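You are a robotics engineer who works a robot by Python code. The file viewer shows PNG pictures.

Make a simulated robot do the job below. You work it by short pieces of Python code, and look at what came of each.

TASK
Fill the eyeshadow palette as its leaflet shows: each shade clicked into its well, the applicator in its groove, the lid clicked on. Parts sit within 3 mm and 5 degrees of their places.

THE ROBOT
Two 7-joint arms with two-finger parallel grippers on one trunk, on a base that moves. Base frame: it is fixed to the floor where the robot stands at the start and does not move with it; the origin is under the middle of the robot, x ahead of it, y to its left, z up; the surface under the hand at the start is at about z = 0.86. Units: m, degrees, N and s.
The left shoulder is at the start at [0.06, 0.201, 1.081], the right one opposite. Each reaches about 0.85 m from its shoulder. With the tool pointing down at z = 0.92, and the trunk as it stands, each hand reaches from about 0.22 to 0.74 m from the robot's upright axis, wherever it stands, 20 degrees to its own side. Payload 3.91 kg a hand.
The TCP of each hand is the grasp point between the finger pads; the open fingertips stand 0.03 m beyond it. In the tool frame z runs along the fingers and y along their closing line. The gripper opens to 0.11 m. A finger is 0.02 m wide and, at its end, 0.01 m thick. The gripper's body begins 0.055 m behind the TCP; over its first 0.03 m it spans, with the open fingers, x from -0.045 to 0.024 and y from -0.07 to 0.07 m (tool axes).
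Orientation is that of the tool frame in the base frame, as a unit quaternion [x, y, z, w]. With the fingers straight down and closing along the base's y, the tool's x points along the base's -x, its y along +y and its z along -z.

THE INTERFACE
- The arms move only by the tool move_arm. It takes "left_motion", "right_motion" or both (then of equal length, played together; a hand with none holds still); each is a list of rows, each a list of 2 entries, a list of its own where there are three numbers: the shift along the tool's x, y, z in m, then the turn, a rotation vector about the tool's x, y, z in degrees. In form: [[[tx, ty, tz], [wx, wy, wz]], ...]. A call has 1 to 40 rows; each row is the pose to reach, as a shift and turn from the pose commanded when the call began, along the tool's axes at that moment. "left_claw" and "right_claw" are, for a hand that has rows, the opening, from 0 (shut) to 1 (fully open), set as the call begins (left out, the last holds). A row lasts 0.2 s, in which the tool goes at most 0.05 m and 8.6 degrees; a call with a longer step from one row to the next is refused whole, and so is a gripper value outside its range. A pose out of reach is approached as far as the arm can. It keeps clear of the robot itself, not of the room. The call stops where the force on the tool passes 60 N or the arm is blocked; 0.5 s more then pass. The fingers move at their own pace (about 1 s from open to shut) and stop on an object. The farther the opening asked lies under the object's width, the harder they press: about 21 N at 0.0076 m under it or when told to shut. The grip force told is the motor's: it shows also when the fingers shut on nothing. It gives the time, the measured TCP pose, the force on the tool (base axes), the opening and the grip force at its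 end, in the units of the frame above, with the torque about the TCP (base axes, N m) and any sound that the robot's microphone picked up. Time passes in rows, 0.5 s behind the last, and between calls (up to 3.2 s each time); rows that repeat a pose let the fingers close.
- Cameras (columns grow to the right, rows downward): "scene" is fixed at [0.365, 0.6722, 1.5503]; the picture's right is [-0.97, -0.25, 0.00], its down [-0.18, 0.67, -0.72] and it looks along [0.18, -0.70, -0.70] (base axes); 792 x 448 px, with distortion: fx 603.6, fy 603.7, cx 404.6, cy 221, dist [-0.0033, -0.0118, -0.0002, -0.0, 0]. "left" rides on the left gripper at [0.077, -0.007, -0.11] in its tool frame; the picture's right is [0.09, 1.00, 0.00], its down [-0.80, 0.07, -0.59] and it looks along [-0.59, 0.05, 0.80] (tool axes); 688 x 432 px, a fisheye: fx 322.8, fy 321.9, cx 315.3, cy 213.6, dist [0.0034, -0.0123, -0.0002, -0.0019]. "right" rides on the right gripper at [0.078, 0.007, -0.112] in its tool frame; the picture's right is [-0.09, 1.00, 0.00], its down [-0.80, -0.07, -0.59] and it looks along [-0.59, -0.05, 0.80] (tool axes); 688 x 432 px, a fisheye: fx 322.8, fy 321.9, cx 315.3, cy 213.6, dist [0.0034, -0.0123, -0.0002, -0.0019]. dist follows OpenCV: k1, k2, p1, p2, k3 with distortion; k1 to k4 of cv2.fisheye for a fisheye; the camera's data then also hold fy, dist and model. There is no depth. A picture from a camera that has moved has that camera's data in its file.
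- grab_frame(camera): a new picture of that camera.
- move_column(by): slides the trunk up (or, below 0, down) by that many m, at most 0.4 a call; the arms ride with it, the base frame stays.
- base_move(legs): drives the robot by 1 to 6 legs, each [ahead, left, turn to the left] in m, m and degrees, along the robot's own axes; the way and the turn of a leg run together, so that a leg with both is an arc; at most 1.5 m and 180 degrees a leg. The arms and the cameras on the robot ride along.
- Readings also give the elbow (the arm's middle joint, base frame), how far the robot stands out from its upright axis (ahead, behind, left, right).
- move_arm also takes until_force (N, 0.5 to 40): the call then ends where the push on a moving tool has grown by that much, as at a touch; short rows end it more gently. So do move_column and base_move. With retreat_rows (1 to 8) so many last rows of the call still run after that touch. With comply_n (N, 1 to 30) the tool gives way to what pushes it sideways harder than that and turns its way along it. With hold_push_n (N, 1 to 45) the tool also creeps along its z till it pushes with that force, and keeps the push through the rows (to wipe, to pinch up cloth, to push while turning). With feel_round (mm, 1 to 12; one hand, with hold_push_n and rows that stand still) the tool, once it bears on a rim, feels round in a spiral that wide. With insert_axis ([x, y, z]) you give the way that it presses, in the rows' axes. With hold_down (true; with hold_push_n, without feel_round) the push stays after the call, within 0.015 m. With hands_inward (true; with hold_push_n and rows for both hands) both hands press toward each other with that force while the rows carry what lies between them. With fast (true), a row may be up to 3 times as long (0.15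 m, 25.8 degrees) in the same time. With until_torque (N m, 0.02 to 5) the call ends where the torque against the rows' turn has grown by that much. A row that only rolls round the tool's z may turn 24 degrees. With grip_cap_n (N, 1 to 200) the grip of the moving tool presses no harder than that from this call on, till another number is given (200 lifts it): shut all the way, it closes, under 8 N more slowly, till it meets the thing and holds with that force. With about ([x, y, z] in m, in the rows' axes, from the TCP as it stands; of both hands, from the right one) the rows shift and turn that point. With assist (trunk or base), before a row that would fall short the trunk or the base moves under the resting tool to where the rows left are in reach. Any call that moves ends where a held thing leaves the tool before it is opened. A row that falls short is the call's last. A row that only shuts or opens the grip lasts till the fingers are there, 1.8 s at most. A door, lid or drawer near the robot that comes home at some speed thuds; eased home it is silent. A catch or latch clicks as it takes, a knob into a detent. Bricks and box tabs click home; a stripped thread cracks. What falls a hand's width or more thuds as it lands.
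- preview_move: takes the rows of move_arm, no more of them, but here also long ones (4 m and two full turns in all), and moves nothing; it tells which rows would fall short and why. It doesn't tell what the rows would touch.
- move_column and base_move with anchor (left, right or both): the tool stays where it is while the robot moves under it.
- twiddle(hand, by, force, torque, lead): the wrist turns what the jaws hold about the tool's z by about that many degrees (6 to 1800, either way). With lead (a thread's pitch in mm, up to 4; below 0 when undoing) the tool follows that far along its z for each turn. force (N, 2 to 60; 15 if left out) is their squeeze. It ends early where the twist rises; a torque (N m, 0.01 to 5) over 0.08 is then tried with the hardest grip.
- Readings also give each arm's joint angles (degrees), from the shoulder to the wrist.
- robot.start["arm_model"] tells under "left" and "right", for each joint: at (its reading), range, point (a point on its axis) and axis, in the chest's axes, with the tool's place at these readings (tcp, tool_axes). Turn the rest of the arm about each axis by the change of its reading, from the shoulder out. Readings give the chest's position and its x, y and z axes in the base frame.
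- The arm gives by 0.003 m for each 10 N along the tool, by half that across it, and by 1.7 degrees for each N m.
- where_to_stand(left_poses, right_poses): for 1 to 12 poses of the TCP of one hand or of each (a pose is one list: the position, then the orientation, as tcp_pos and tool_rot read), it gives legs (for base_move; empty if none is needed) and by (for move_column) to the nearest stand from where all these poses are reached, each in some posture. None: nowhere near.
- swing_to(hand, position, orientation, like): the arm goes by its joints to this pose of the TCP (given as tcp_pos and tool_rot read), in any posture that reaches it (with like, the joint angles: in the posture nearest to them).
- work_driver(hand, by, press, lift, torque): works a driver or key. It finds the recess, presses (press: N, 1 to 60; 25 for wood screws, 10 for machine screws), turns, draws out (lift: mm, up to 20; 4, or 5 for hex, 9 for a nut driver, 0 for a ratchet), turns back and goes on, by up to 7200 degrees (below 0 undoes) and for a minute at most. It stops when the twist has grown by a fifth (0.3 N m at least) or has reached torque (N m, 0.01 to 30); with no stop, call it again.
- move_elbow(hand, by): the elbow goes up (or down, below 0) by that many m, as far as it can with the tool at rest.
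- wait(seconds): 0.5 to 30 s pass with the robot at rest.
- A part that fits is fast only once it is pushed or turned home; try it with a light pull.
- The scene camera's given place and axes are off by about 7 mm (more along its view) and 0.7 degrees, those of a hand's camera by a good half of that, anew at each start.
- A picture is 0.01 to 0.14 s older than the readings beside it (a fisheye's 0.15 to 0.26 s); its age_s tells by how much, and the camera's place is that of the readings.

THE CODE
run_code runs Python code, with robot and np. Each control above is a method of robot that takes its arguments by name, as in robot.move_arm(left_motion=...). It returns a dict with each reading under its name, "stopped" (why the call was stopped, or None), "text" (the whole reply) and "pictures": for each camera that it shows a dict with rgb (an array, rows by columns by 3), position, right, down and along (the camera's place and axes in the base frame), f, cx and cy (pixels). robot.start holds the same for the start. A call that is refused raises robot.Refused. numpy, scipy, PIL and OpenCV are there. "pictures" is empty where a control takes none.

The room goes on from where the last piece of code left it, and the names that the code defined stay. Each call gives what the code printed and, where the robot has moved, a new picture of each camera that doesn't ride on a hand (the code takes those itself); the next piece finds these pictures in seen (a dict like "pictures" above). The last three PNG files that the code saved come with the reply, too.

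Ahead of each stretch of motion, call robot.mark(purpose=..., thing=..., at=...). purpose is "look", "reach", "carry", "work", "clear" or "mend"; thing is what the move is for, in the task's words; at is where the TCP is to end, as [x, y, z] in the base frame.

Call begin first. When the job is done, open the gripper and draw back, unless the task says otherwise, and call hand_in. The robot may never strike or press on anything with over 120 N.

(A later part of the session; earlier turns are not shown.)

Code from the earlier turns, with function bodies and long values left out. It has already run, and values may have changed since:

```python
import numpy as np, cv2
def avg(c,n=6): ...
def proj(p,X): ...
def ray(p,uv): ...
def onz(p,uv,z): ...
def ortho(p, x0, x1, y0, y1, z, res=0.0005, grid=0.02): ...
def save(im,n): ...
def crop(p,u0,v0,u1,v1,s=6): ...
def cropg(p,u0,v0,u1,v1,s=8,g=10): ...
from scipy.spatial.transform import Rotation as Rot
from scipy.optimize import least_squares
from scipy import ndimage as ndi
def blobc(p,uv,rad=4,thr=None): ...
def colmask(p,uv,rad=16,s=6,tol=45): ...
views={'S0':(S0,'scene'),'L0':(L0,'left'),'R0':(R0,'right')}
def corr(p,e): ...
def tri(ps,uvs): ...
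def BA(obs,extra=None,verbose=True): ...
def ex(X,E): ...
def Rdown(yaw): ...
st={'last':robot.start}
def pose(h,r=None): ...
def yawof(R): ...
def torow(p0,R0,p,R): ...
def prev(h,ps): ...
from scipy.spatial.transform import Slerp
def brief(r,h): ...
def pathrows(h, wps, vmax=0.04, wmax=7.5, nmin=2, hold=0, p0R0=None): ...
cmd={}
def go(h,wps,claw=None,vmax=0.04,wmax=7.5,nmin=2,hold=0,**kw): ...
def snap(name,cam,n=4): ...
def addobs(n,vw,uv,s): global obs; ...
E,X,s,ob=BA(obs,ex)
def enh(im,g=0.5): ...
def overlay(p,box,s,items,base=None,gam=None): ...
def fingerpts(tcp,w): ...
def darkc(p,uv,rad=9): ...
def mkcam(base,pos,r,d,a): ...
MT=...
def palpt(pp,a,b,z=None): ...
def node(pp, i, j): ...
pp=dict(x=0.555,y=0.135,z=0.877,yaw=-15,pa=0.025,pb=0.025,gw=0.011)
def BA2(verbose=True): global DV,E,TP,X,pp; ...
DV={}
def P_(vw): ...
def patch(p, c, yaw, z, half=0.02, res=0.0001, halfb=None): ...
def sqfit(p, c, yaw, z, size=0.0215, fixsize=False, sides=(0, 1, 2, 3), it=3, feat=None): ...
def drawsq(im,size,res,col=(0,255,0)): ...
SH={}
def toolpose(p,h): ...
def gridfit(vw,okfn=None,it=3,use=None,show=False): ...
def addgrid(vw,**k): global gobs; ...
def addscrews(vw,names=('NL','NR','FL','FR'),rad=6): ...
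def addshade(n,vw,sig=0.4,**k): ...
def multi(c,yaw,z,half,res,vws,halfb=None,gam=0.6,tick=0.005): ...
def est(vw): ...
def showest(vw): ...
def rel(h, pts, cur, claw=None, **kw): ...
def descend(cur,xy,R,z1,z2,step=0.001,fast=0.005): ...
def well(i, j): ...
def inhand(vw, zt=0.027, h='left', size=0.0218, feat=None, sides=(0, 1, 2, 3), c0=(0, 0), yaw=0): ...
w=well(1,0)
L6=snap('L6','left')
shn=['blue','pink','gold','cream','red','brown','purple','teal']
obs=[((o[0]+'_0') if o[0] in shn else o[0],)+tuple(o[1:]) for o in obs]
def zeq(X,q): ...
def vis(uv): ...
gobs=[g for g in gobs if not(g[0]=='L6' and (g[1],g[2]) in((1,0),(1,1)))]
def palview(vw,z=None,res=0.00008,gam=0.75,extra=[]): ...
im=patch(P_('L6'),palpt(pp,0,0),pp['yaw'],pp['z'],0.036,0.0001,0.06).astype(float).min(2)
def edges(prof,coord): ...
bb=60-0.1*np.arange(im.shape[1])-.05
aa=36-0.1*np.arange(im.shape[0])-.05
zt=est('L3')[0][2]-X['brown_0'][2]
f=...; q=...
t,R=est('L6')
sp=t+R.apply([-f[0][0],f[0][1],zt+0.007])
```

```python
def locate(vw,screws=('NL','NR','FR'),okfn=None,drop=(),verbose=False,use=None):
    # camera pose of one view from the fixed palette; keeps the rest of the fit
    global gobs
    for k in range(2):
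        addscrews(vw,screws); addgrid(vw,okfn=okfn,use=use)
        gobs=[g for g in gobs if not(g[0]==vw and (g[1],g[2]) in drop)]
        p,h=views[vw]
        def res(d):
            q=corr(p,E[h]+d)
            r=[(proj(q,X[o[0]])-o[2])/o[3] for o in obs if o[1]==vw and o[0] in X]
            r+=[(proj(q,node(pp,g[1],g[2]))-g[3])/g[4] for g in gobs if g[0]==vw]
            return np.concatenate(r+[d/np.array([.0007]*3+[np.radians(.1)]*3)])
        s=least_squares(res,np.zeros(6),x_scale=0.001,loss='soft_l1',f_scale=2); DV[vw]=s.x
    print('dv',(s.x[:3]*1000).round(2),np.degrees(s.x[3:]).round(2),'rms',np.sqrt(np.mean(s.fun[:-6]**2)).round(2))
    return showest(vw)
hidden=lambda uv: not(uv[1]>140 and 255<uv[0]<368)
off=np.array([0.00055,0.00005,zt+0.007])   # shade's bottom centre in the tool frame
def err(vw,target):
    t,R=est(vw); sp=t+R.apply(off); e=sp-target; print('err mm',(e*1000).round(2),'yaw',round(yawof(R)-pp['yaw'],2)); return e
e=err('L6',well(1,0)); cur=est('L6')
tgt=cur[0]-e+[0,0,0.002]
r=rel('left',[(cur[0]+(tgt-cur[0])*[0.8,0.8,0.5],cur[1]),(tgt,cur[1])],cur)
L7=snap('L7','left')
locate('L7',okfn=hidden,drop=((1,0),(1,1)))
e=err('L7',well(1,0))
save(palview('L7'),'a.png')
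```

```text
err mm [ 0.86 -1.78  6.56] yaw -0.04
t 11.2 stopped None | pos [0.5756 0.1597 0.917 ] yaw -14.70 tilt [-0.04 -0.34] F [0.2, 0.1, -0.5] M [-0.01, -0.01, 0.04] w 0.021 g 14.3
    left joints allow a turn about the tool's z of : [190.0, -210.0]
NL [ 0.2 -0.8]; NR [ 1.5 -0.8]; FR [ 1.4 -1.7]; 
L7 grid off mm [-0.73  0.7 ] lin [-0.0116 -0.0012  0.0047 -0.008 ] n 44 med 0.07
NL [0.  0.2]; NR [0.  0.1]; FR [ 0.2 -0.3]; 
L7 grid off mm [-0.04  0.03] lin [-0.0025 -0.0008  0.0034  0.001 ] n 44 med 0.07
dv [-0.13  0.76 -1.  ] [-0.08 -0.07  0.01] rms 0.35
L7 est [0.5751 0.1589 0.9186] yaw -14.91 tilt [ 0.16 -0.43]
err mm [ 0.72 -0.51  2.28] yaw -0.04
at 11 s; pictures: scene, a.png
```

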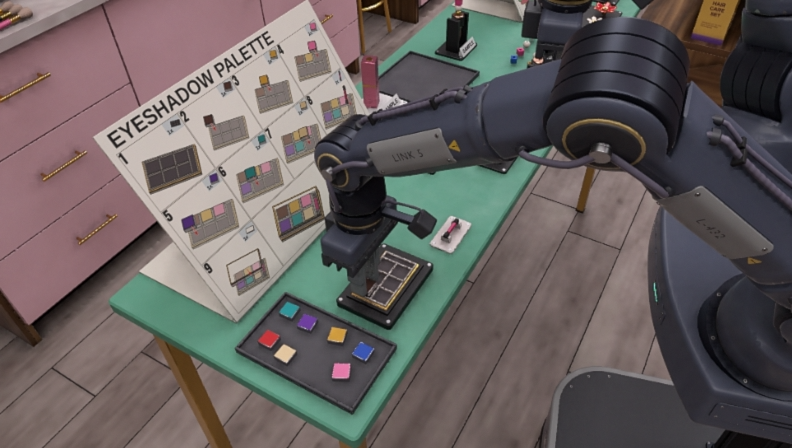

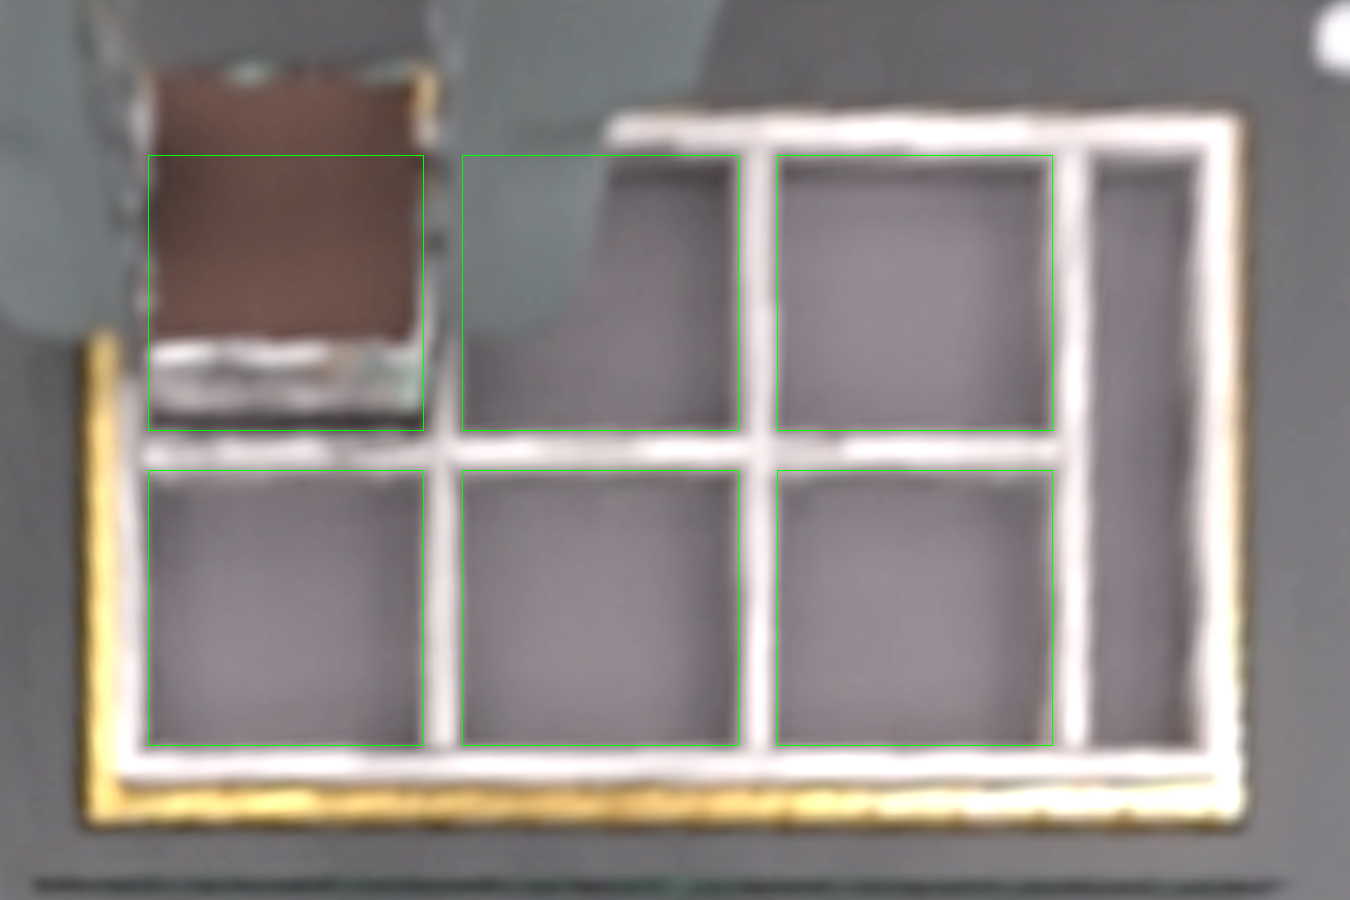

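```python
cur=est('L7')
c=np.r_[-e[:2],0]
pts=[(cur[0]+c-[0,0,d],cur[1]) for d in np.arange(0.0005,0.0096,0.001)]
r=rel('left',pts,cur,until_force=4)
L8=snap('L8','left')
locate('L8',okfn=hidden,drop=((1,0),(1,1)))
e=err('L8',well(1,0))
save(palview('L8'),'a.png')
```

```text
t 13.1 stopped stopped in row 7 (left hand): the force on the tool changed by as much as was asked; the commanded pose now lies on the row's line, as far along as the tool got | pos [0.5746 0.1598 0.9135] yaw -14.82 tilt [ 0.77 -0.33] F [3.0, -0.1, 1.1] M [0.02, -0.07, -0.02] w 0.021 g 14.7
    left joints allow a turn about the tool's z of : [190.0, -210.0]
    heard : snap
    stopped in row 7 (left hand) : the force on the tool changed by as much as was asked; the commanded pose now lies on the row's line, as far along as the tool got
NL [2.  2.2]; NR [0.6 2.2]; FR [1.1 2.3]; 
L8 grid off mm [1.3  0.53] lin [ 0.0113 -0.0024  0.0019  0.0093] n 40 med 0.08
NL [-0.   0.4]; NR [-0.   0.5]; FR [0.2 0.2]; 
L8 grid off mm [-0.05  0.04] lin [ 0.0033 -0.0006  0.0008  0.0016] n 40 med 0.08
dv [-0.81 -1.06  0.56] [ 0.07 -0.06  0.08] rms 0.54
L8 est [0.5743 0.1593 0.9131] yaw -14.84 tilt [ 0.59 -0.26]
err mm [ 0.18  0.03 -3.23] yaw 0.03
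at 13 s; pictures: scene, a.png
```

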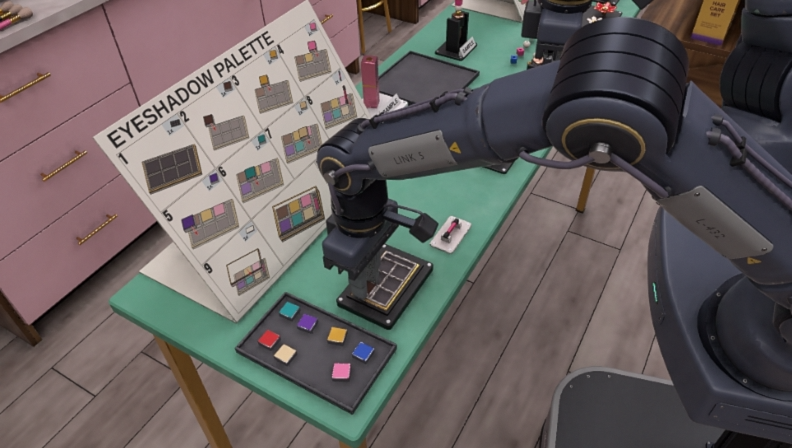

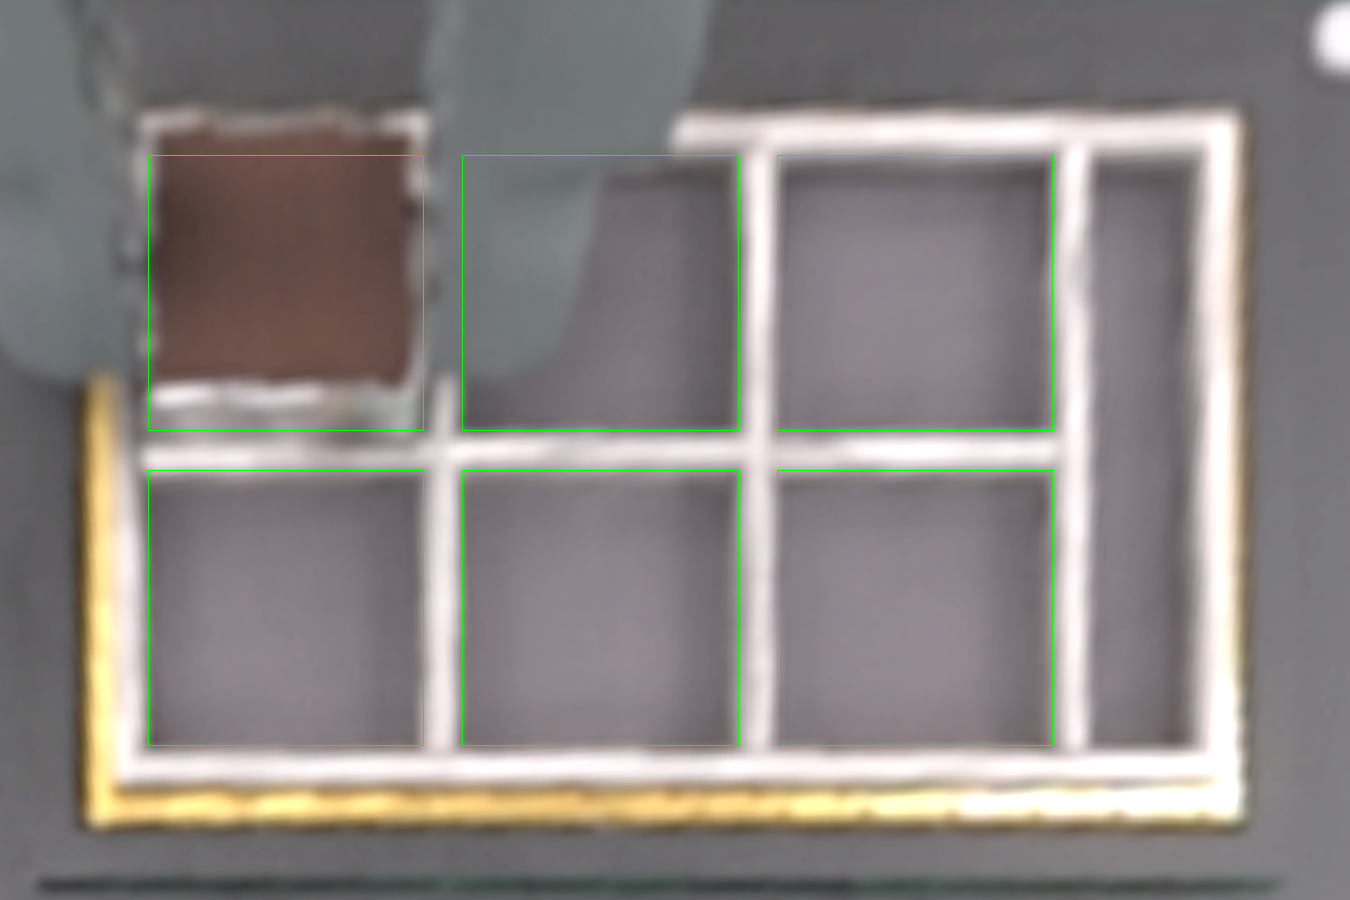

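```python
robot.mark(purpose='work',thing='brown shade',at=[0.5743,0.1593,0.913])
cur=est('L8')
pts=[(cur[0]+[0.0004,0,d],cur[1]) for d in(-0.0015,-0.0025,0.0,0.0017,0.0017,0.0017)]
r=rel('left',pts,cur)
L9=snap('L9','left')
locate('L9',okfn=hidden,drop=((1,0),(1,1)))
e=err('L9',well(1,0))
save(palview('L9'),'a.png')
```

```text
t 14.4 stopped None | pos [0.5748 0.1597 0.9137] yaw -14.70 tilt [ 0.33 -0.16] F [3.4, -1.8, -2.2] M [-0.07, -0.2, 0.02] w 0.021 g 14.8
    left_mean force : [3.53, -1.28, -1.92]
    right_mean force : [-0.13, -0.21, 0.06]
    left joints allow a turn about the tool's z of : [190.0, -210.0]
NL [1.2 0.8]; NR [0.6 1. ]; FR [1.  0.9]; 
L9 grid off mm [0.44 0.53] lin [ 0.0053 -0.0026  0.0018  0.004 ] n 40 med 0.08
NL [-0.1  0.3]; NR [-0.1  0.5]; FR [0.1 0.1]; 
L9 grid off mm [-0.04  0.04] lin [ 0.0025 -0.0008  0.0004  0.0014] n 40 med 0.08
dv [-0.56 -0.28  0.22] [ 0.03 -0.05  0.08] rms 0.44
L9 est [0.5744 0.1593 0.9131] yaw -14.86 tilt [ 0.29 -0.12]
err mm [ 0.18  0.04 -3.22] yaw 0.02
at 14 s; pictures: scene, a.png
```

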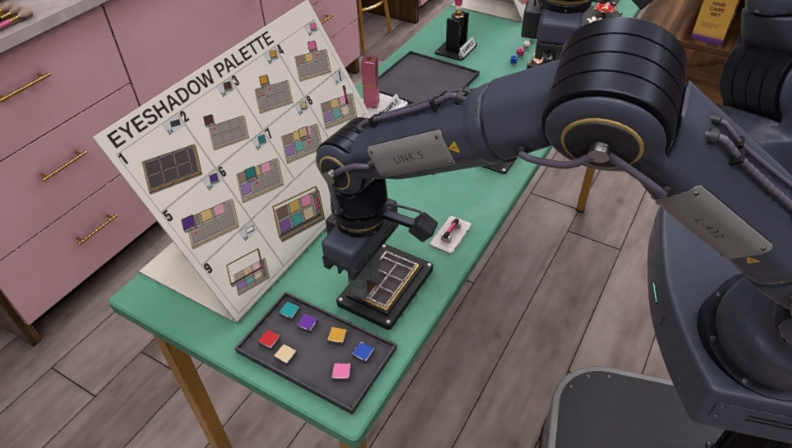

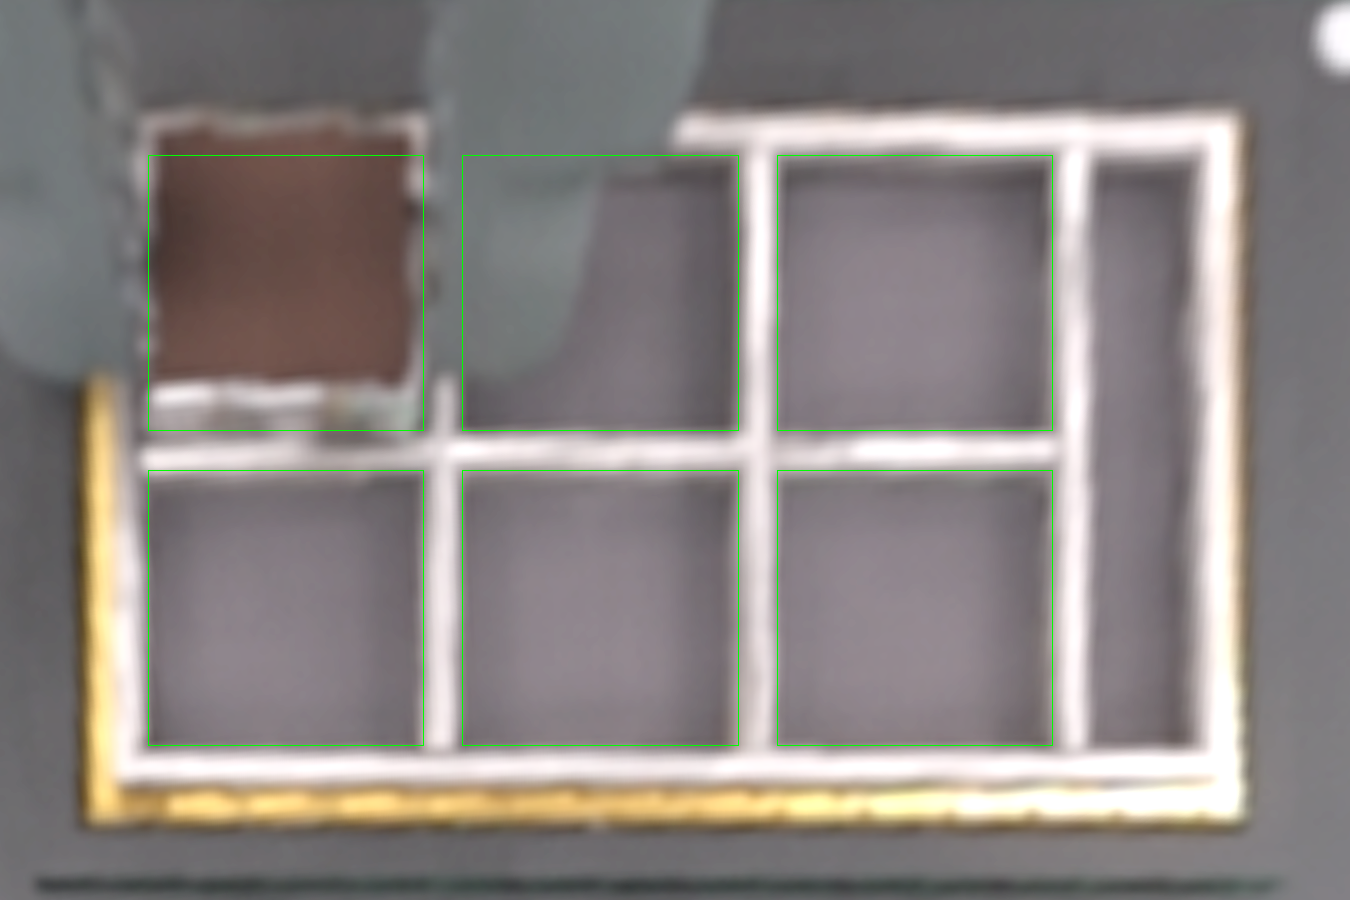

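```python
zs=X['pink'][2]
save(np.vstack([multi((0.585,0.306),-15,zs,0.035,0.00013,['S1','L5','L6'],halfb=0.03,gam=0.55),multi((0.585,0.228),-15,zs,0.03,0.00013,['S1','L5','L6'],halfb=0.03,gam=0.55)]),'a.png')
for v in('S1','L5','L6'):
    for pt in([0.59,0.32,zs],[0.585,0.215,zs]):
        d=P_(v)['position']-pt; print(v,'slope a,b',(Rot.from_euler('z',15,degrees=True).apply(d)[:2]/d[2]).round(3))
```

```text
S1 slope a,b [-0.446  0.415]
S1 slope a,b [-0.479  0.568]
L5 slope a,b [-0.319 -0.01 ]
L5 slope a,b [-0.47   0.683]
L6 slope a,b [-0.319 -0.965]
L6 slope a,b [-0.45  -0.361]
at 14 s; pictures: a.png
```

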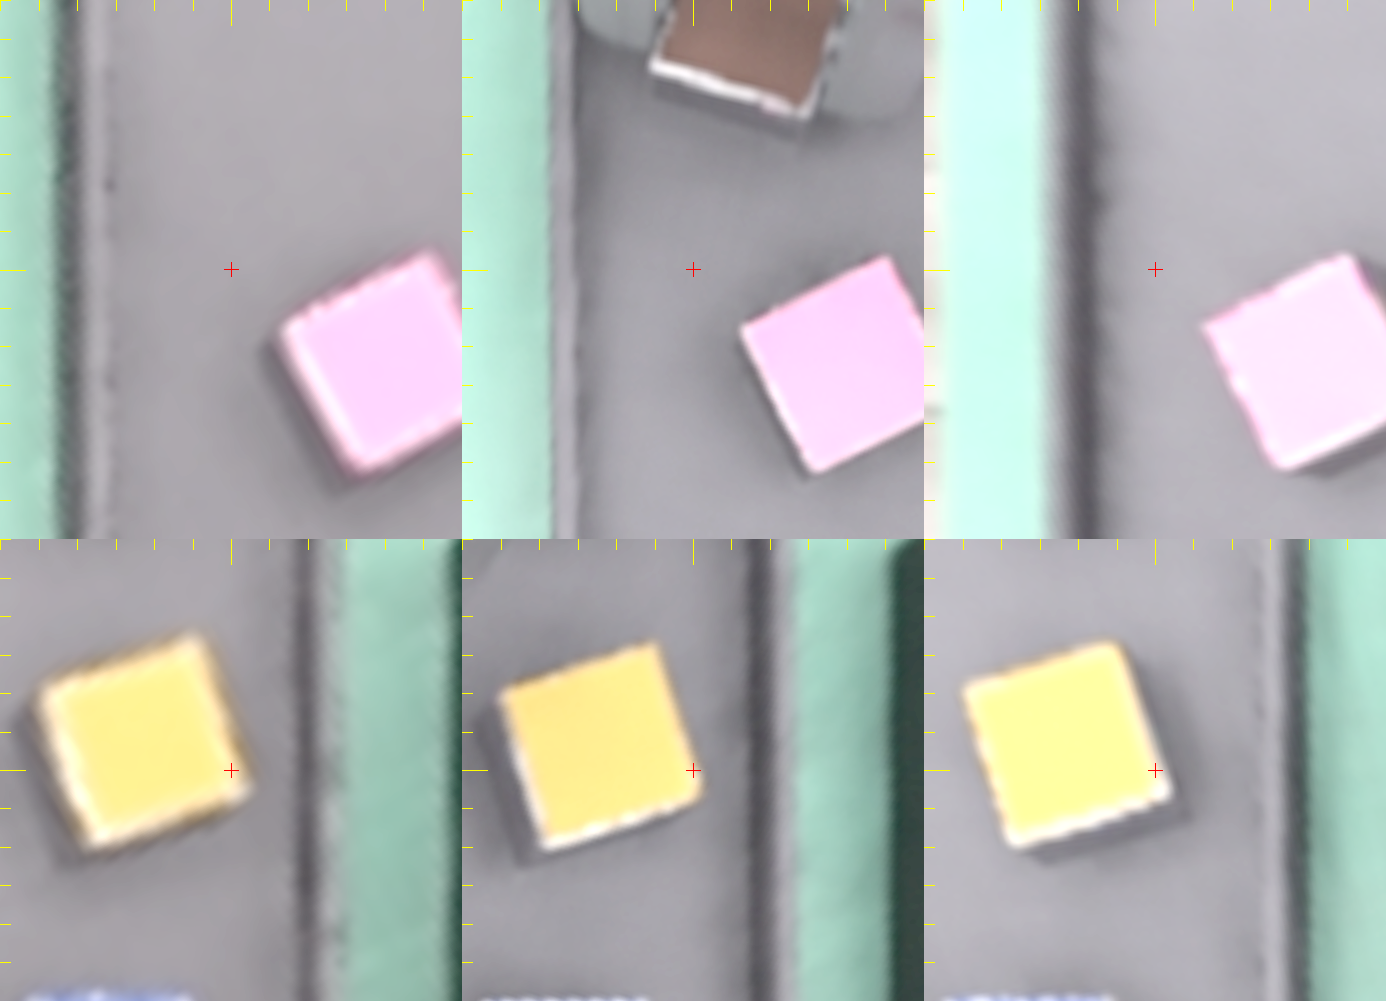

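```python
def release(h,claw,thing):
    p,R=pose(h); robot.mark(purpose='clear',thing=thing,at=[float(p[0]),float(p[1]),float(p[2])])
    r=robot.move_arm(**{h+'_motion':[[[0,0,0],[0,0,0]]],h+'_claw':claw}); st['last']=r; cmd.pop(h,None); brief(r,h); return r
def camtool(h):
    p=robot.grab_frame(camera=h)['pictures'][h]; t,R=toolpose(p,h); t2,R2=pose(h)
    return (t+t2)/2,R
release('left',0.27,'brown shade')
g=X['gold']; print(g,SH['gold'][1])
robot.mark(purpose='reach',thing='gold shade',at=[round(g[0],4),round(g[1],4),0.9014])
cmd['left']=camtool('left'); p0=cmd['left'][0]
r=go('left',[(p0+[0,0,0.014],-14.8),((0.583,0.198,0.94),40),((g[0],g[1],0.915),93)],vmax=0.025)
L10=snap('L10','left')
save(cv2.resize(L10['rgb'],None,fx=2,fy=2,interpolation=cv2.INTER_CUBIC),'a.png')
```

```text
t 15.6 stopped None | pos [0.5748 0.1596 0.9138] yaw -14.70 tilt [ 0.33 -0.16] F [0.4, 0.5, -0.6] M [0.01, 0.0, 0.01] w 0.0302 g 0.0
    left_mean force : [0.72, -0.2, -0.35]
    right_mean force : [0.21, 0.32, -0.29]
    left joints allow a turn about the tool's z of : [190.0, -210.0]
[0.59117818 0.23827622 0.87115925] 3.2465542061881076
t 20.1 stopped None | pos [0.5895 0.2383 0.9169] yaw 92.84 tilt [-0.32 -0.17] F [0.0, -0.1, 0.1] M [-0.01, 0.0, -0.02] w 0.0302 g 0.0
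    left joints allow a turn about the tool's z of : [290.0, -110.0]
at 20 s; pictures: scene, a.png
```

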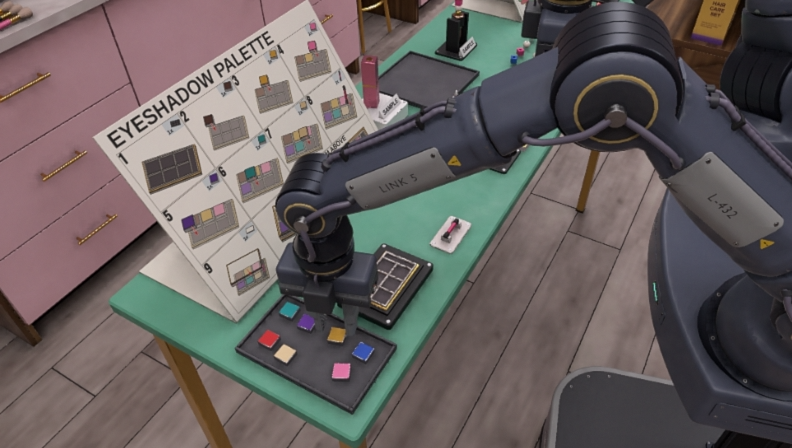

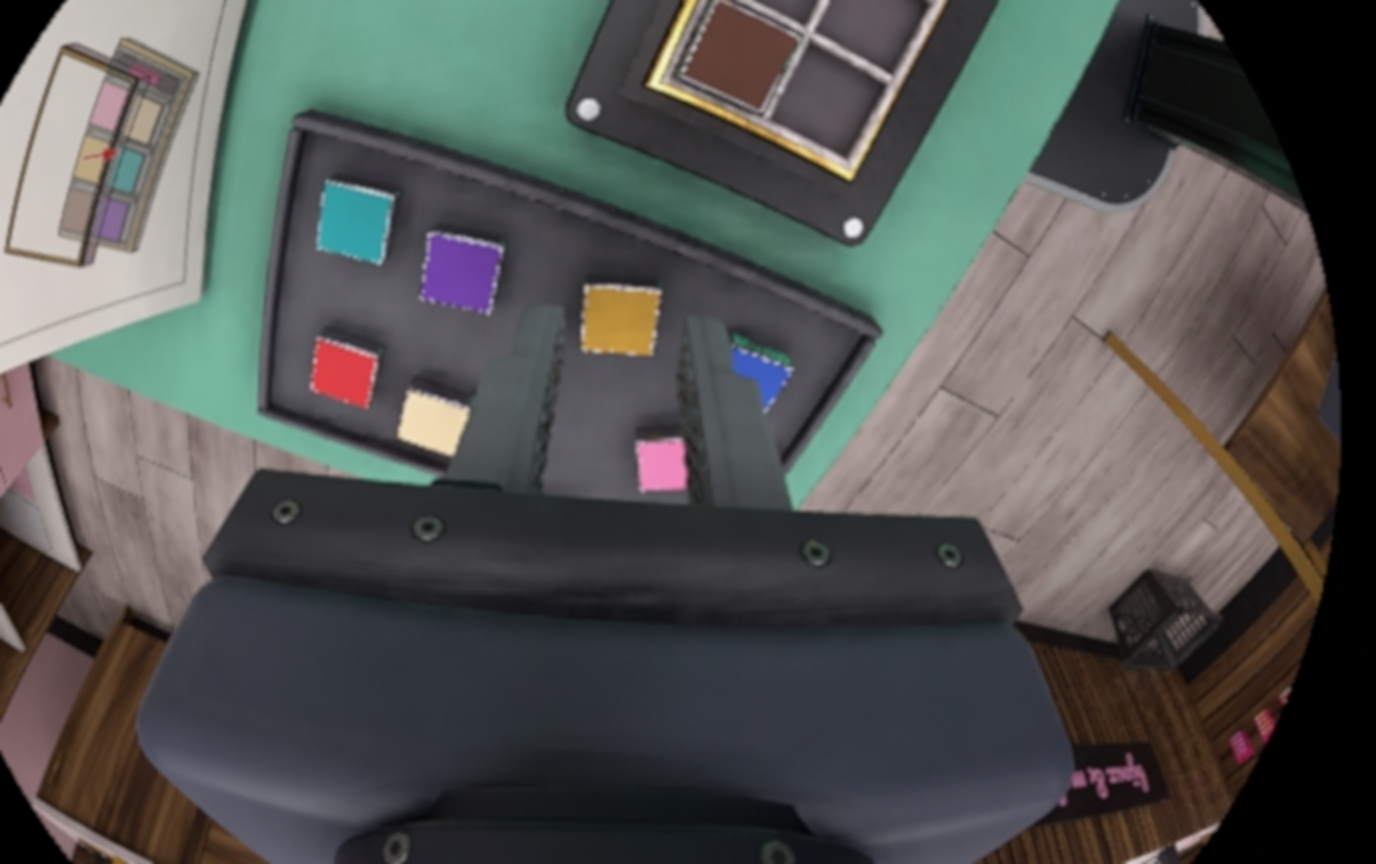

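```python
addscrews('L10',('NL','FL'),rad=8)
for n in('gold','purple','teal','red'): SH[n]=addshade(n,'L10')
addshade('cream','L10',sig=1.0); addshade('pink','L10',sig=1.0)
def sq_in(name,vw,w,sig=0.4):
    z=X[name][2] if name in X else pp['z']+0.004
    f=sqfit(P_(vw),w,pp['yaw'],z); addobs(name,vw,proj(P_(vw),np.r_[f[0],z]),sig); print(name,vw,f); return f
s=BA2()
for v in('L3','L6','L8','L10'): showest(v)
print(X['gold'],SH['gold'])
```

```text
NL [1.7 4.5]; FL [1.3 4.6]; 
gold L10 [0.59   0.2409] 3.3 0.0218 0.11
purple L10 [0.6366 0.2312] -7.2 0.0221 0.13
teal L10 [0.6685 0.218 ] -10.5 0.022 0.08
red L10 [0.6762 0.2695] -14.5 0.0219 0.12
cream L10 [0.6465 0.2861] -15.6 0.0212 0.14
pink L10 [0.5693 0.2914] 13.7 0.016 0.28
scene [-6.1  0.   9.5] [-0.35 -0.67  0.5 ] sd [3.2 3.  2.3] [0.19 0.21 0.15]
left [  3.1   2.3 -11.8] [ 0.06 -0.12 -0.08] sd [0.2 0.5 0.9] [0.09 0.08 0.09]
right [-2.9 -3.1 -9.1] [-0.   -0.07  0.23] sd [0.3 0.5 0.9] [0.13 0.1  0.11]
{'x': (np.float64(0.5544), np.float64(0.0004)), 'y': (np.float64(0.1389), np.float64(0.0003)), 'z': (np.float64(0.8813), np.float64(0.0009)), 'yaw': (np.float64(-14.7663), np.float64(0.1077)), 'pa': (np.float64(0.0253), np.float64(0.0001)), 'pb': (np.float64(0.0252), np.float64(0.0001)), 'gw': (np.float64(0.0117), np.float64(0.0001))}
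tool [ 0.0094  0.0301  0.001   0.0238 -0.0648  0.0251  0.0458]
FL [0.606  0.1801 0.8725] [0.3 0.3 0.9]
FR [0.5755 0.0664 0.8725] [0.4 0.4 0.9]
NL [0.5306 0.2002 0.8725] [0.3 0.2 0.9]
NR [0.5005 0.0865 0.8725] [0.4 0.4 0.9]
app [0.4834 0.0066 0.8756] [0.9 0.9 1.6]
blue [0.549  0.2548 0.8733] [0.4 0.4 0.9]
blue_0 [0.5496 0.2563 0.8733] [0.3 0.3 0.9]
brown_0 [0.6148 0.2917 0.8733] [0.4 0.3 0.9]
cream [0.6464 0.2835 0.8733] [0.5 0.5 0.9]
cream_0 [0.6474 0.2838 0.8733] [0.5 0.4 0.9]
gold [0.5902 0.2389 0.8733] [0.4 0.3 0.9]
gold_0 [0.5907 0.24   0.8733] [0.4 0.3 0.9]
pink [0.567  0.2894 0.8732] [0.4 0.4 0.9]
pink_0 [0.5676 0.2908 0.8733] [0.4 0.3 0.9]
purple [0.6365 0.2292 0.8733] [0.4 0.3 0.9]
red [0.676  0.2674 0.8733] [0.5 0.5 0.9]
red_0 [0.677  0.2679 0.8733] [0.7 0.6 0.9]
teal [0.6684 0.2162 0.8733] [0.5 0.4 0.9]
L0 [-0.2  0.1 -0. ] [-0.   -0.04 -0.04]
R0 [ 0.2 -0.  -0. ] [0.   0.03 0.  ]
L1 [ 1.2 -0.4  0.4] [0.04 0.12 0.02]
L2 [ 0.   0.2 -0. ] [-0.03  0.02 -0.01]
L3 [-0.2 -0.5 -0. ] [ 0.03  0.01 -0.03]
L6 [-0.1  0.9 -0.8] [-0.04  0.   -0.  ]
L7 [ 0.2  1.  -1. ] [-0.07 -0.02 -0.02]
L8 [-0.4 -0.8  0.4] [ 0.06 -0.02  0.04]
L9 [-0.1 -0.1  0.1] [ 0.01 -0.01  0.04]
L10 [ 0.  -0.6  0.2] [ 0.03 -0.01  0.  ]
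rms pts 0.52 grid 0.26 tips [ 0.  -0.3 -0.8  0.8 -0.4  0.8 -0.3  0.1  0.6 -0.4 -0.9  0.4 -0.3 -0.2] scr [ 0.   0.3  0.4  0.3  0.1 -0.4 -0.1 -0.1 -0.1 -0.1 -0.  -0.1  0.3  0.
  0.   0.1]
L3 est [0.6159 0.2891 0.9013] yaw -33.05 tilt [-0.12  0.12]
L6 est [0.5755 0.158  0.9231] yaw -14.88 tilt [ 0.1  -0.36]
L8 est [0.5745 0.1598 0.9134] yaw -14.79 tilt [ 0.59 -0.26]
L10 est [0.5898 0.2382 0.9181] yaw 92.95 tilt [-0.31 -0.1 ]
[0.59021167 0.23893388 0.87328457] (array([0.58996046, 0.24091868]), np.float64(3.274866711811395), np.float64(0.021848687085043974), np.float64(0.00010862527307445215))
at 20 s; pictures: none, as the robot has not moved
```

```python
def locate2(vw,shades=(),screws=(),grid=None):
    global gobs
    for k in range(2):
        if screws: addscrews(vw,screws)
        for n in shades:
            z=X[n][2]; f=sqfit(P_(vw),X[n],SH[n][1],z); addobs(n,vw,proj(P_(vw),np.r_[f[0],z]),0.4)
            if k==1: print(n,((f[0]-X[n][:2])*1000).round(2),round(f[1],1),round(f[2]*1000,1),end=' | ')
        if grid is not None:
            addgrid(vw,okfn=grid); gobs=[g for g in gobs if not(g[0]==vw and not grid(g[3]))]
        p,h=views[vw]
        def res(d):
            q=corr(p,E[h]+d)
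            r=[(proj(q,X[o[0]])-o[2])/o[3] for o in obs if o[1]==vw and o[0] in X]
            r+=[(proj(q,node(pp,g[1],g[2]))-g[3])/g[4] for g in gobs if g[0]==vw]
            return np.concatenate(r+[d/np.array([.0007]*3+[np.radians(.1)]*3)])
        s=least_squares(res,np.zeros(6),x_scale=0.001,loss='soft_l1',f_scale=2); DV[vw]=s.x
    print('dv',(s.x[:3]*1000).round(2),np.degrees(s.x[3:]).round(2),'rms',np.sqrt(np.mean(s.fun[:-6]**2)).round(2))
    return showest(vw)
def lower(h,cur,tgt,R,n=4,**kw):
    sl=Slerp([0,1],Rot.concatenate([cur[1],R])); pts=[]
    for i in range(1,n+1):
        t=i/n; fz=1-(1-t)**1.6; f=min(1,t*1.6)
        pts.append((cur[0]+(np.array(tgt)-cur[0])*[f,f,fz],sl(f)))
    return rel(h,pts,cur,**kw)
cur=est('L10')
r=lower('left',cur,np.r_[X['gold'][:2],0.9018],Rdown(93.2))
L11=snap('L11','left')
locate2('L11',('gold','purple','teal','red'),('NL','FL'))
save(enh(cropg(L11,230,100,400,250,6),0.7),'b.png')
```

```text
t 21.1 stopped None | pos [0.5909 0.2385 0.9007] yaw 93.32 tilt [ 0.08 -0.08] F [-0.5, 0.5, 0.6] M [0.05, 0.0, 0.0] w 0.0302 g 0.0
    left joints allow a turn about the tool's z of : [290.0, -110.0]
NL [ 1.2 -2.6]; FL [ 2.4 -1.9]; 
NL [ 0.2 -0. ]; FL [-0.4  0.2]; 
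gold [ 0.02 -0.13] 3.1 21.7 | purple [-0.04 -0.04] -7.2 21.8 | teal [-0.26 -0.13] -10.5 21.6 | red [-0.06 -0.1 ] -13.9 21.8 | dv [-0.79  1.62 -1.3 ] [-0.06 -0.12 -0.03] rms 0.62
L11 est [0.5907 0.2391 0.9017] yaw 93.34 tilt [0.19 0.09]
at 21 s; pictures: scene, b.png
```

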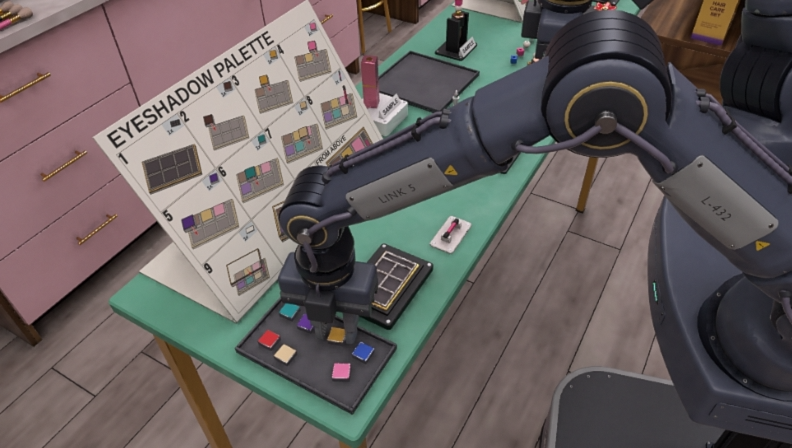

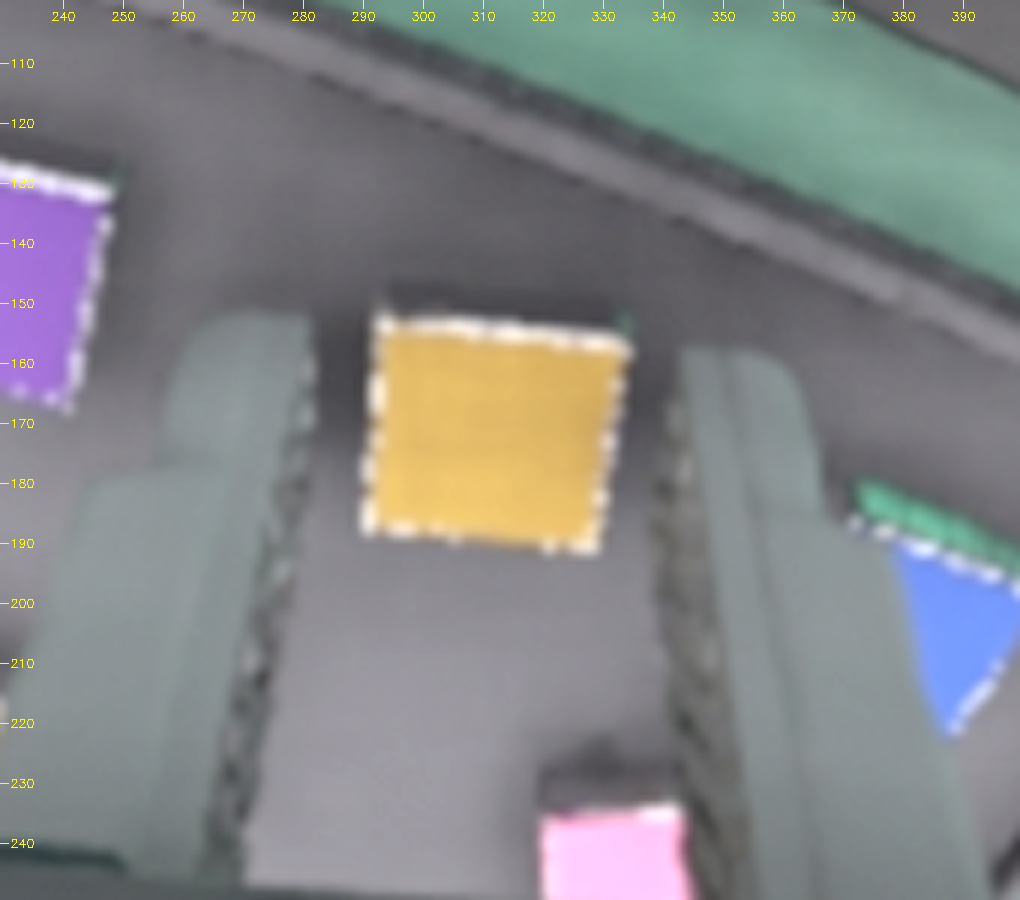

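```python
def grip(h,cap=16):
    r=robot.move_arm(**{h+'_motion':[[[0,0,0],[0,0,0]]],h+'_claw':0.0},grip_cap_n=cap); st['last']=r; brief(r,h); return r
def measure_inhand(vgrasp,vheld,name):
    global off,zt,dyaw
    zt=est(vgrasp)[0][2]-X[name][2]
    f,q=inhand(vheld,zt); off=np.array([-f[0][0],f[0][1],zt+0.007]); dyaw=f[1]
    print('zt',round(zt,4),'inhand',(f[0]*1000).round(2),round(f[1],1),round(f[2]*1000,2)); return f,q
r=grip('left')
L12=snap('L12','left')
f,q=measure_inhand('L11','L12','gold')
assert 0.019<r['left_grip_width']<0.023
w=well(1,1); Rp=Rdown(pp['yaw']+90); tg=w-Rp.apply(off)+[0,0,0.005]; print(tg)
robot.mark(purpose='carry',thing='gold shade',at=[round(tg[0],4),round(tg[1],4),0.9137])
cmd['left']=est('L11'); p0=cmd['left'][0]
r=go('left',[(p0+[0,-0.002,0.022],93),((0.58,0.19,0.942),84),(tg+[0.001,0.005,0.012],Rp),(tg,Rp)],vmax=0.025)
L13=snap('L13','left')
save(cv2.resize(L13['rgb'],None,fx=2,fy=2,interpolation=cv2.INTER_CUBIC),'a.png')
```

```text
t 22.2 stopped None | pos [0.5909 0.2384 0.9012] yaw 93.32 tilt [ 0.   -0.16] F [-1.1, 0.0, -0.3] M [-0.02, -0.01, -0.01] w 0.0213 g 14.6
    left_mean force : [-0.06, 0.07, -0.2]
    right_mean force : [0.0, -0.01, -0.05]
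    left joints allow a turn about the tool's z of : [290.0, -110.0]
zt 0.0284 inhand [0.43 0.06] 0.6 21.91
[0.56656792 0.1352692  0.92172858]
t 24.2 stopped None | pos [0.5674 0.1362 0.9191] yaw 75.21 tilt [-0.23  0.11] F [0.7, 0.0, -0.1] M [0.0, 0.06, -0.04] w 0.0211 g 14.3
    left joints allow a turn about the tool's z of : [290.0, -110.0]
at 24 s; pictures: scene, a.png
```

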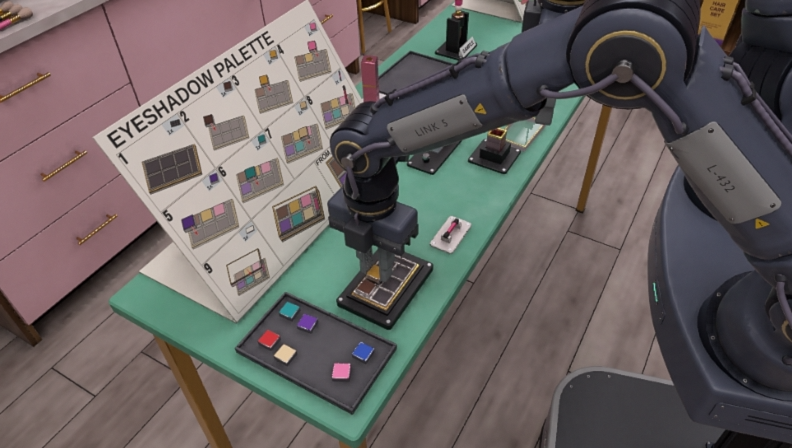

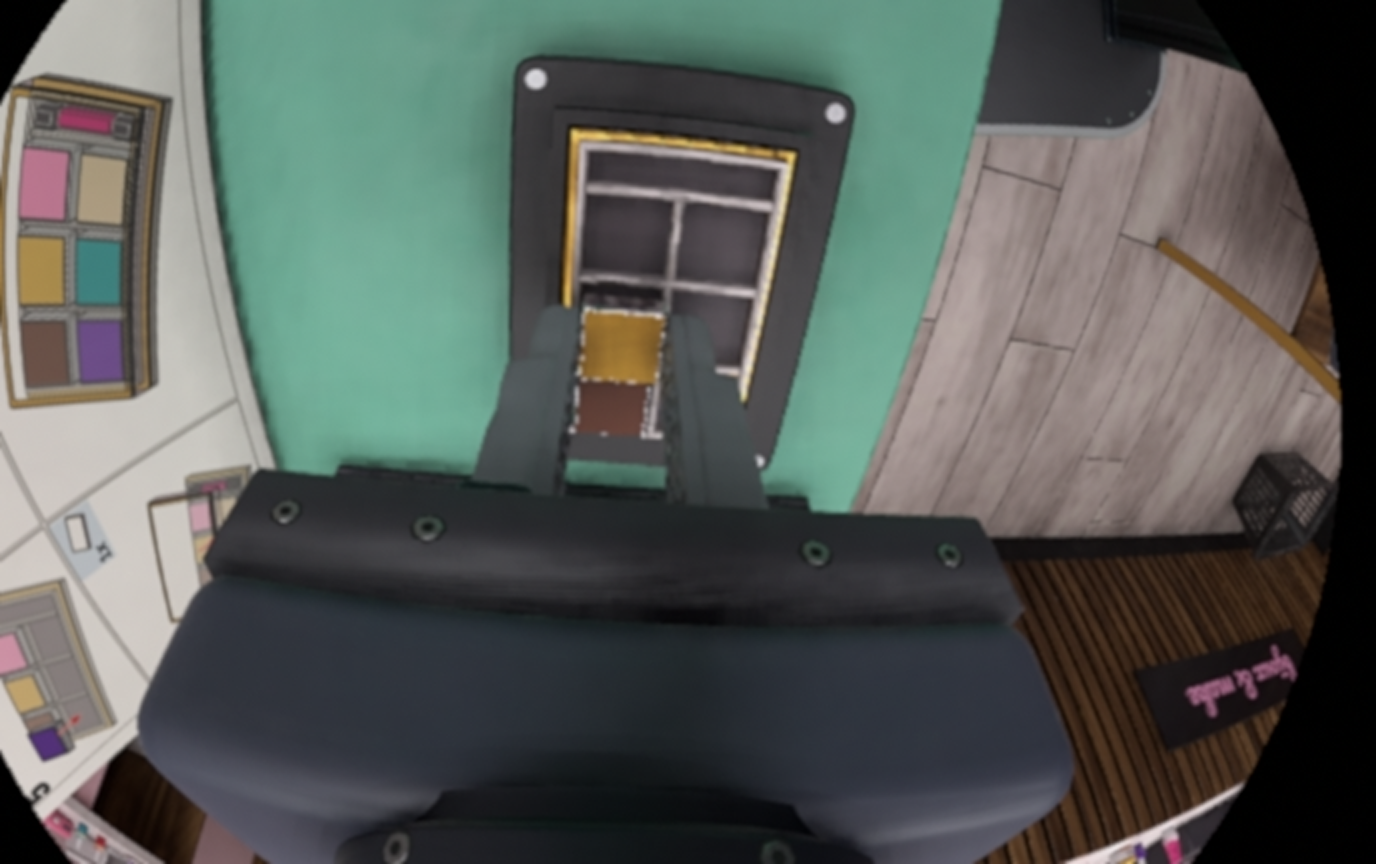

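```python
free=lambda uv: (uv[1]<138) or (uv[1]<180 and (uv[0]>368 or uv[0]<255))
locate2('L13',(),('NR','FR'),grid=free)
s=BA2()
for v in('L3','L8','L11','L13'): showest(v)
f,q=measure_inhand('L11','L12','gold');f,q=measure_inhand('L11','L13','gold')
e=err('L13',well(1,1))
save(palview('L13'),'a.png')
```

```text
NR [ 0.5 -1.2]; FR [ 1.4 -1. ]; 
L13 grid off mm [-1.32 -2.26] lin [ 0.0008 -0.0139 -0.0118 -0.0337] n 25 med 0.05
NR [-0.3  0.2]; FR [-0.1  0.3]; 
L13 grid off mm [-0.51 -1.26] lin [ 0.0067 -0.0133 -0.0125 -0.0277] n 25 med 0.05
dv [-0.54  0.93 -0.44] [-0.05 -0.05  0.02] rms 1.62
L13 est [0.566  0.137  0.9206] yaw 75.17 tilt [-0.13  0.1 ]
scene [-6.9  0.6  9.8] [-0.32 -0.6   0.5 ] sd [3.3 3.  2.2] [0.19 0.21 0.15]
left [  3.    2.3 -11.8] [ 0.07 -0.12 -0.05] sd [0.2 0.4 0.8] [0.09 0.07 0.08]
right [-2.8 -3.1 -9.1] [ 0.03 -0.11  0.23] sd [0.3 0.5 0.9] [0.13 0.1  0.11]
{'x': (np.float64(0.5542), np.float64(0.0003)), 'y': (np.float64(0.1386), np.float64(0.0002)), 'z': (np.float64(0.881), np.float64(0.0008)), 'yaw': (np.float64(-14.8152), np.float64(0.1032)), 'pa': (np.float64(0.0253), np.float64(0.0001)), 'pb': (np.float64(0.0252), np.float64(0.0001)), 'gw': (np.float64(0.0116), np.float64(0.0001))}
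tool [ 0.0094  0.0301  0.001   0.0228 -0.0638  0.0256  0.0466]
FL [0.6058 0.1799 0.8722] [0.3 0.2 0.8]
FR [0.5753 0.0663 0.8723] [0.3 0.3 0.8]
NL [0.5304 0.2    0.8722] [0.3 0.2 0.8]
NR [0.5003 0.0863 0.8722] [0.4 0.3 0.8]
app [0.4831 0.0065 0.8755] [0.9 0.9 1.5]
blue [0.5488 0.2546 0.8729] [0.4 0.4 0.8]
blue_0 [0.5495 0.2561 0.8729] [0.3 0.3 0.8]
brown_0 [0.6148 0.2915 0.8729] [0.4 0.3 0.9]
cream [0.6462 0.2832 0.8729] [0.4 0.4 0.8]
cream_0 [0.6474 0.2836 0.8729] [0.4 0.3 0.8]
gold [0.5901 0.2386 0.8729] [0.3 0.3 0.8]
gold_0 [0.5906 0.2398 0.8729] [0.3 0.3 0.8]
pink [0.5669 0.2892 0.8728] [0.4 0.4 0.8]
pink_0 [0.5675 0.2907 0.8729] [0.3 0.3 0.8]
purple [0.6363 0.2289 0.8729] [0.3 0.3 0.8]
red [0.6756 0.267  0.8729] [0.4 0.4 0.8]
red_0 [0.6769 0.2676 0.8729] [0.7 0.6 0.9]
teal [0.6679 0.2158 0.8729] [0.4 0.3 0.8]
L0 [-0.2  0.  -0. ] [ 0.01 -0.04 -0.04]
R0 [ 0.2 -0.1 -0. ] [0.01 0.03 0.  ]
L1 [ 1.1 -0.5  0.4] [0.06 0.13 0.02]
L2 [0.  0.1 0.1] [-0.02  0.02 -0.01]
L3 [-0.2 -0.6  0. ] [ 0.04  0.01 -0.02]
L6 [-0.3  0.6 -0.6] [-0.03 -0.01 -0.02]
L7 [ 0.1  0.7 -0.9] [-0.07 -0.02 -0.02]
L8 [-0.5 -1.1  0.5] [ 0.06 -0.02  0.04]
L9 [-0.3 -0.3  0.2] [ 0.03 -0.02  0.04]
L10 [ 0.2 -1.   0.6] [0.04 0.02 0.02]
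L11 [-0.6  1.1 -0.7] [-0.05 -0.08 -0.02]
L13 [-0.3  0.4 -0.2] [-0.04 -0.04  0.02]
rms pts 0.53 grid 0.51 tips [ 0.3 -0.3 -0.6  0.7 -0.2  0.7  0.   0.1  0.8 -0.5 -1.   0.5 -0.4 -0.1] scr [ 0.3  0.4  0.7  0.4  0.4 -0.5  0.1 -0.2 -0.1 -0.2 -0.  -0.1  0.3  0.
  0.1  0.1]
L3 est [0.6158 0.2892 0.9012] yaw -33.05 tilt [-0.12  0.13]
L8 est [0.5743 0.1597 0.9131] yaw -14.79 tilt [ 0.59 -0.26]
L11 est [0.5904 0.239  0.9009] yaw 93.35 tilt [0.14 0.07]
L13 est [0.5657 0.1368 0.9201] yaw 75.19 tilt [-0.14  0.09]
zt 0.0281 inhand [ 0.27 -0.07] 0.6 21.84
zt 0.0281 inhand [ 0.24 -0.08] 0.7 21.87
err mm [-0.71  1.62  4.07] yaw 90.0
at 24 s; pictures: a.png
```

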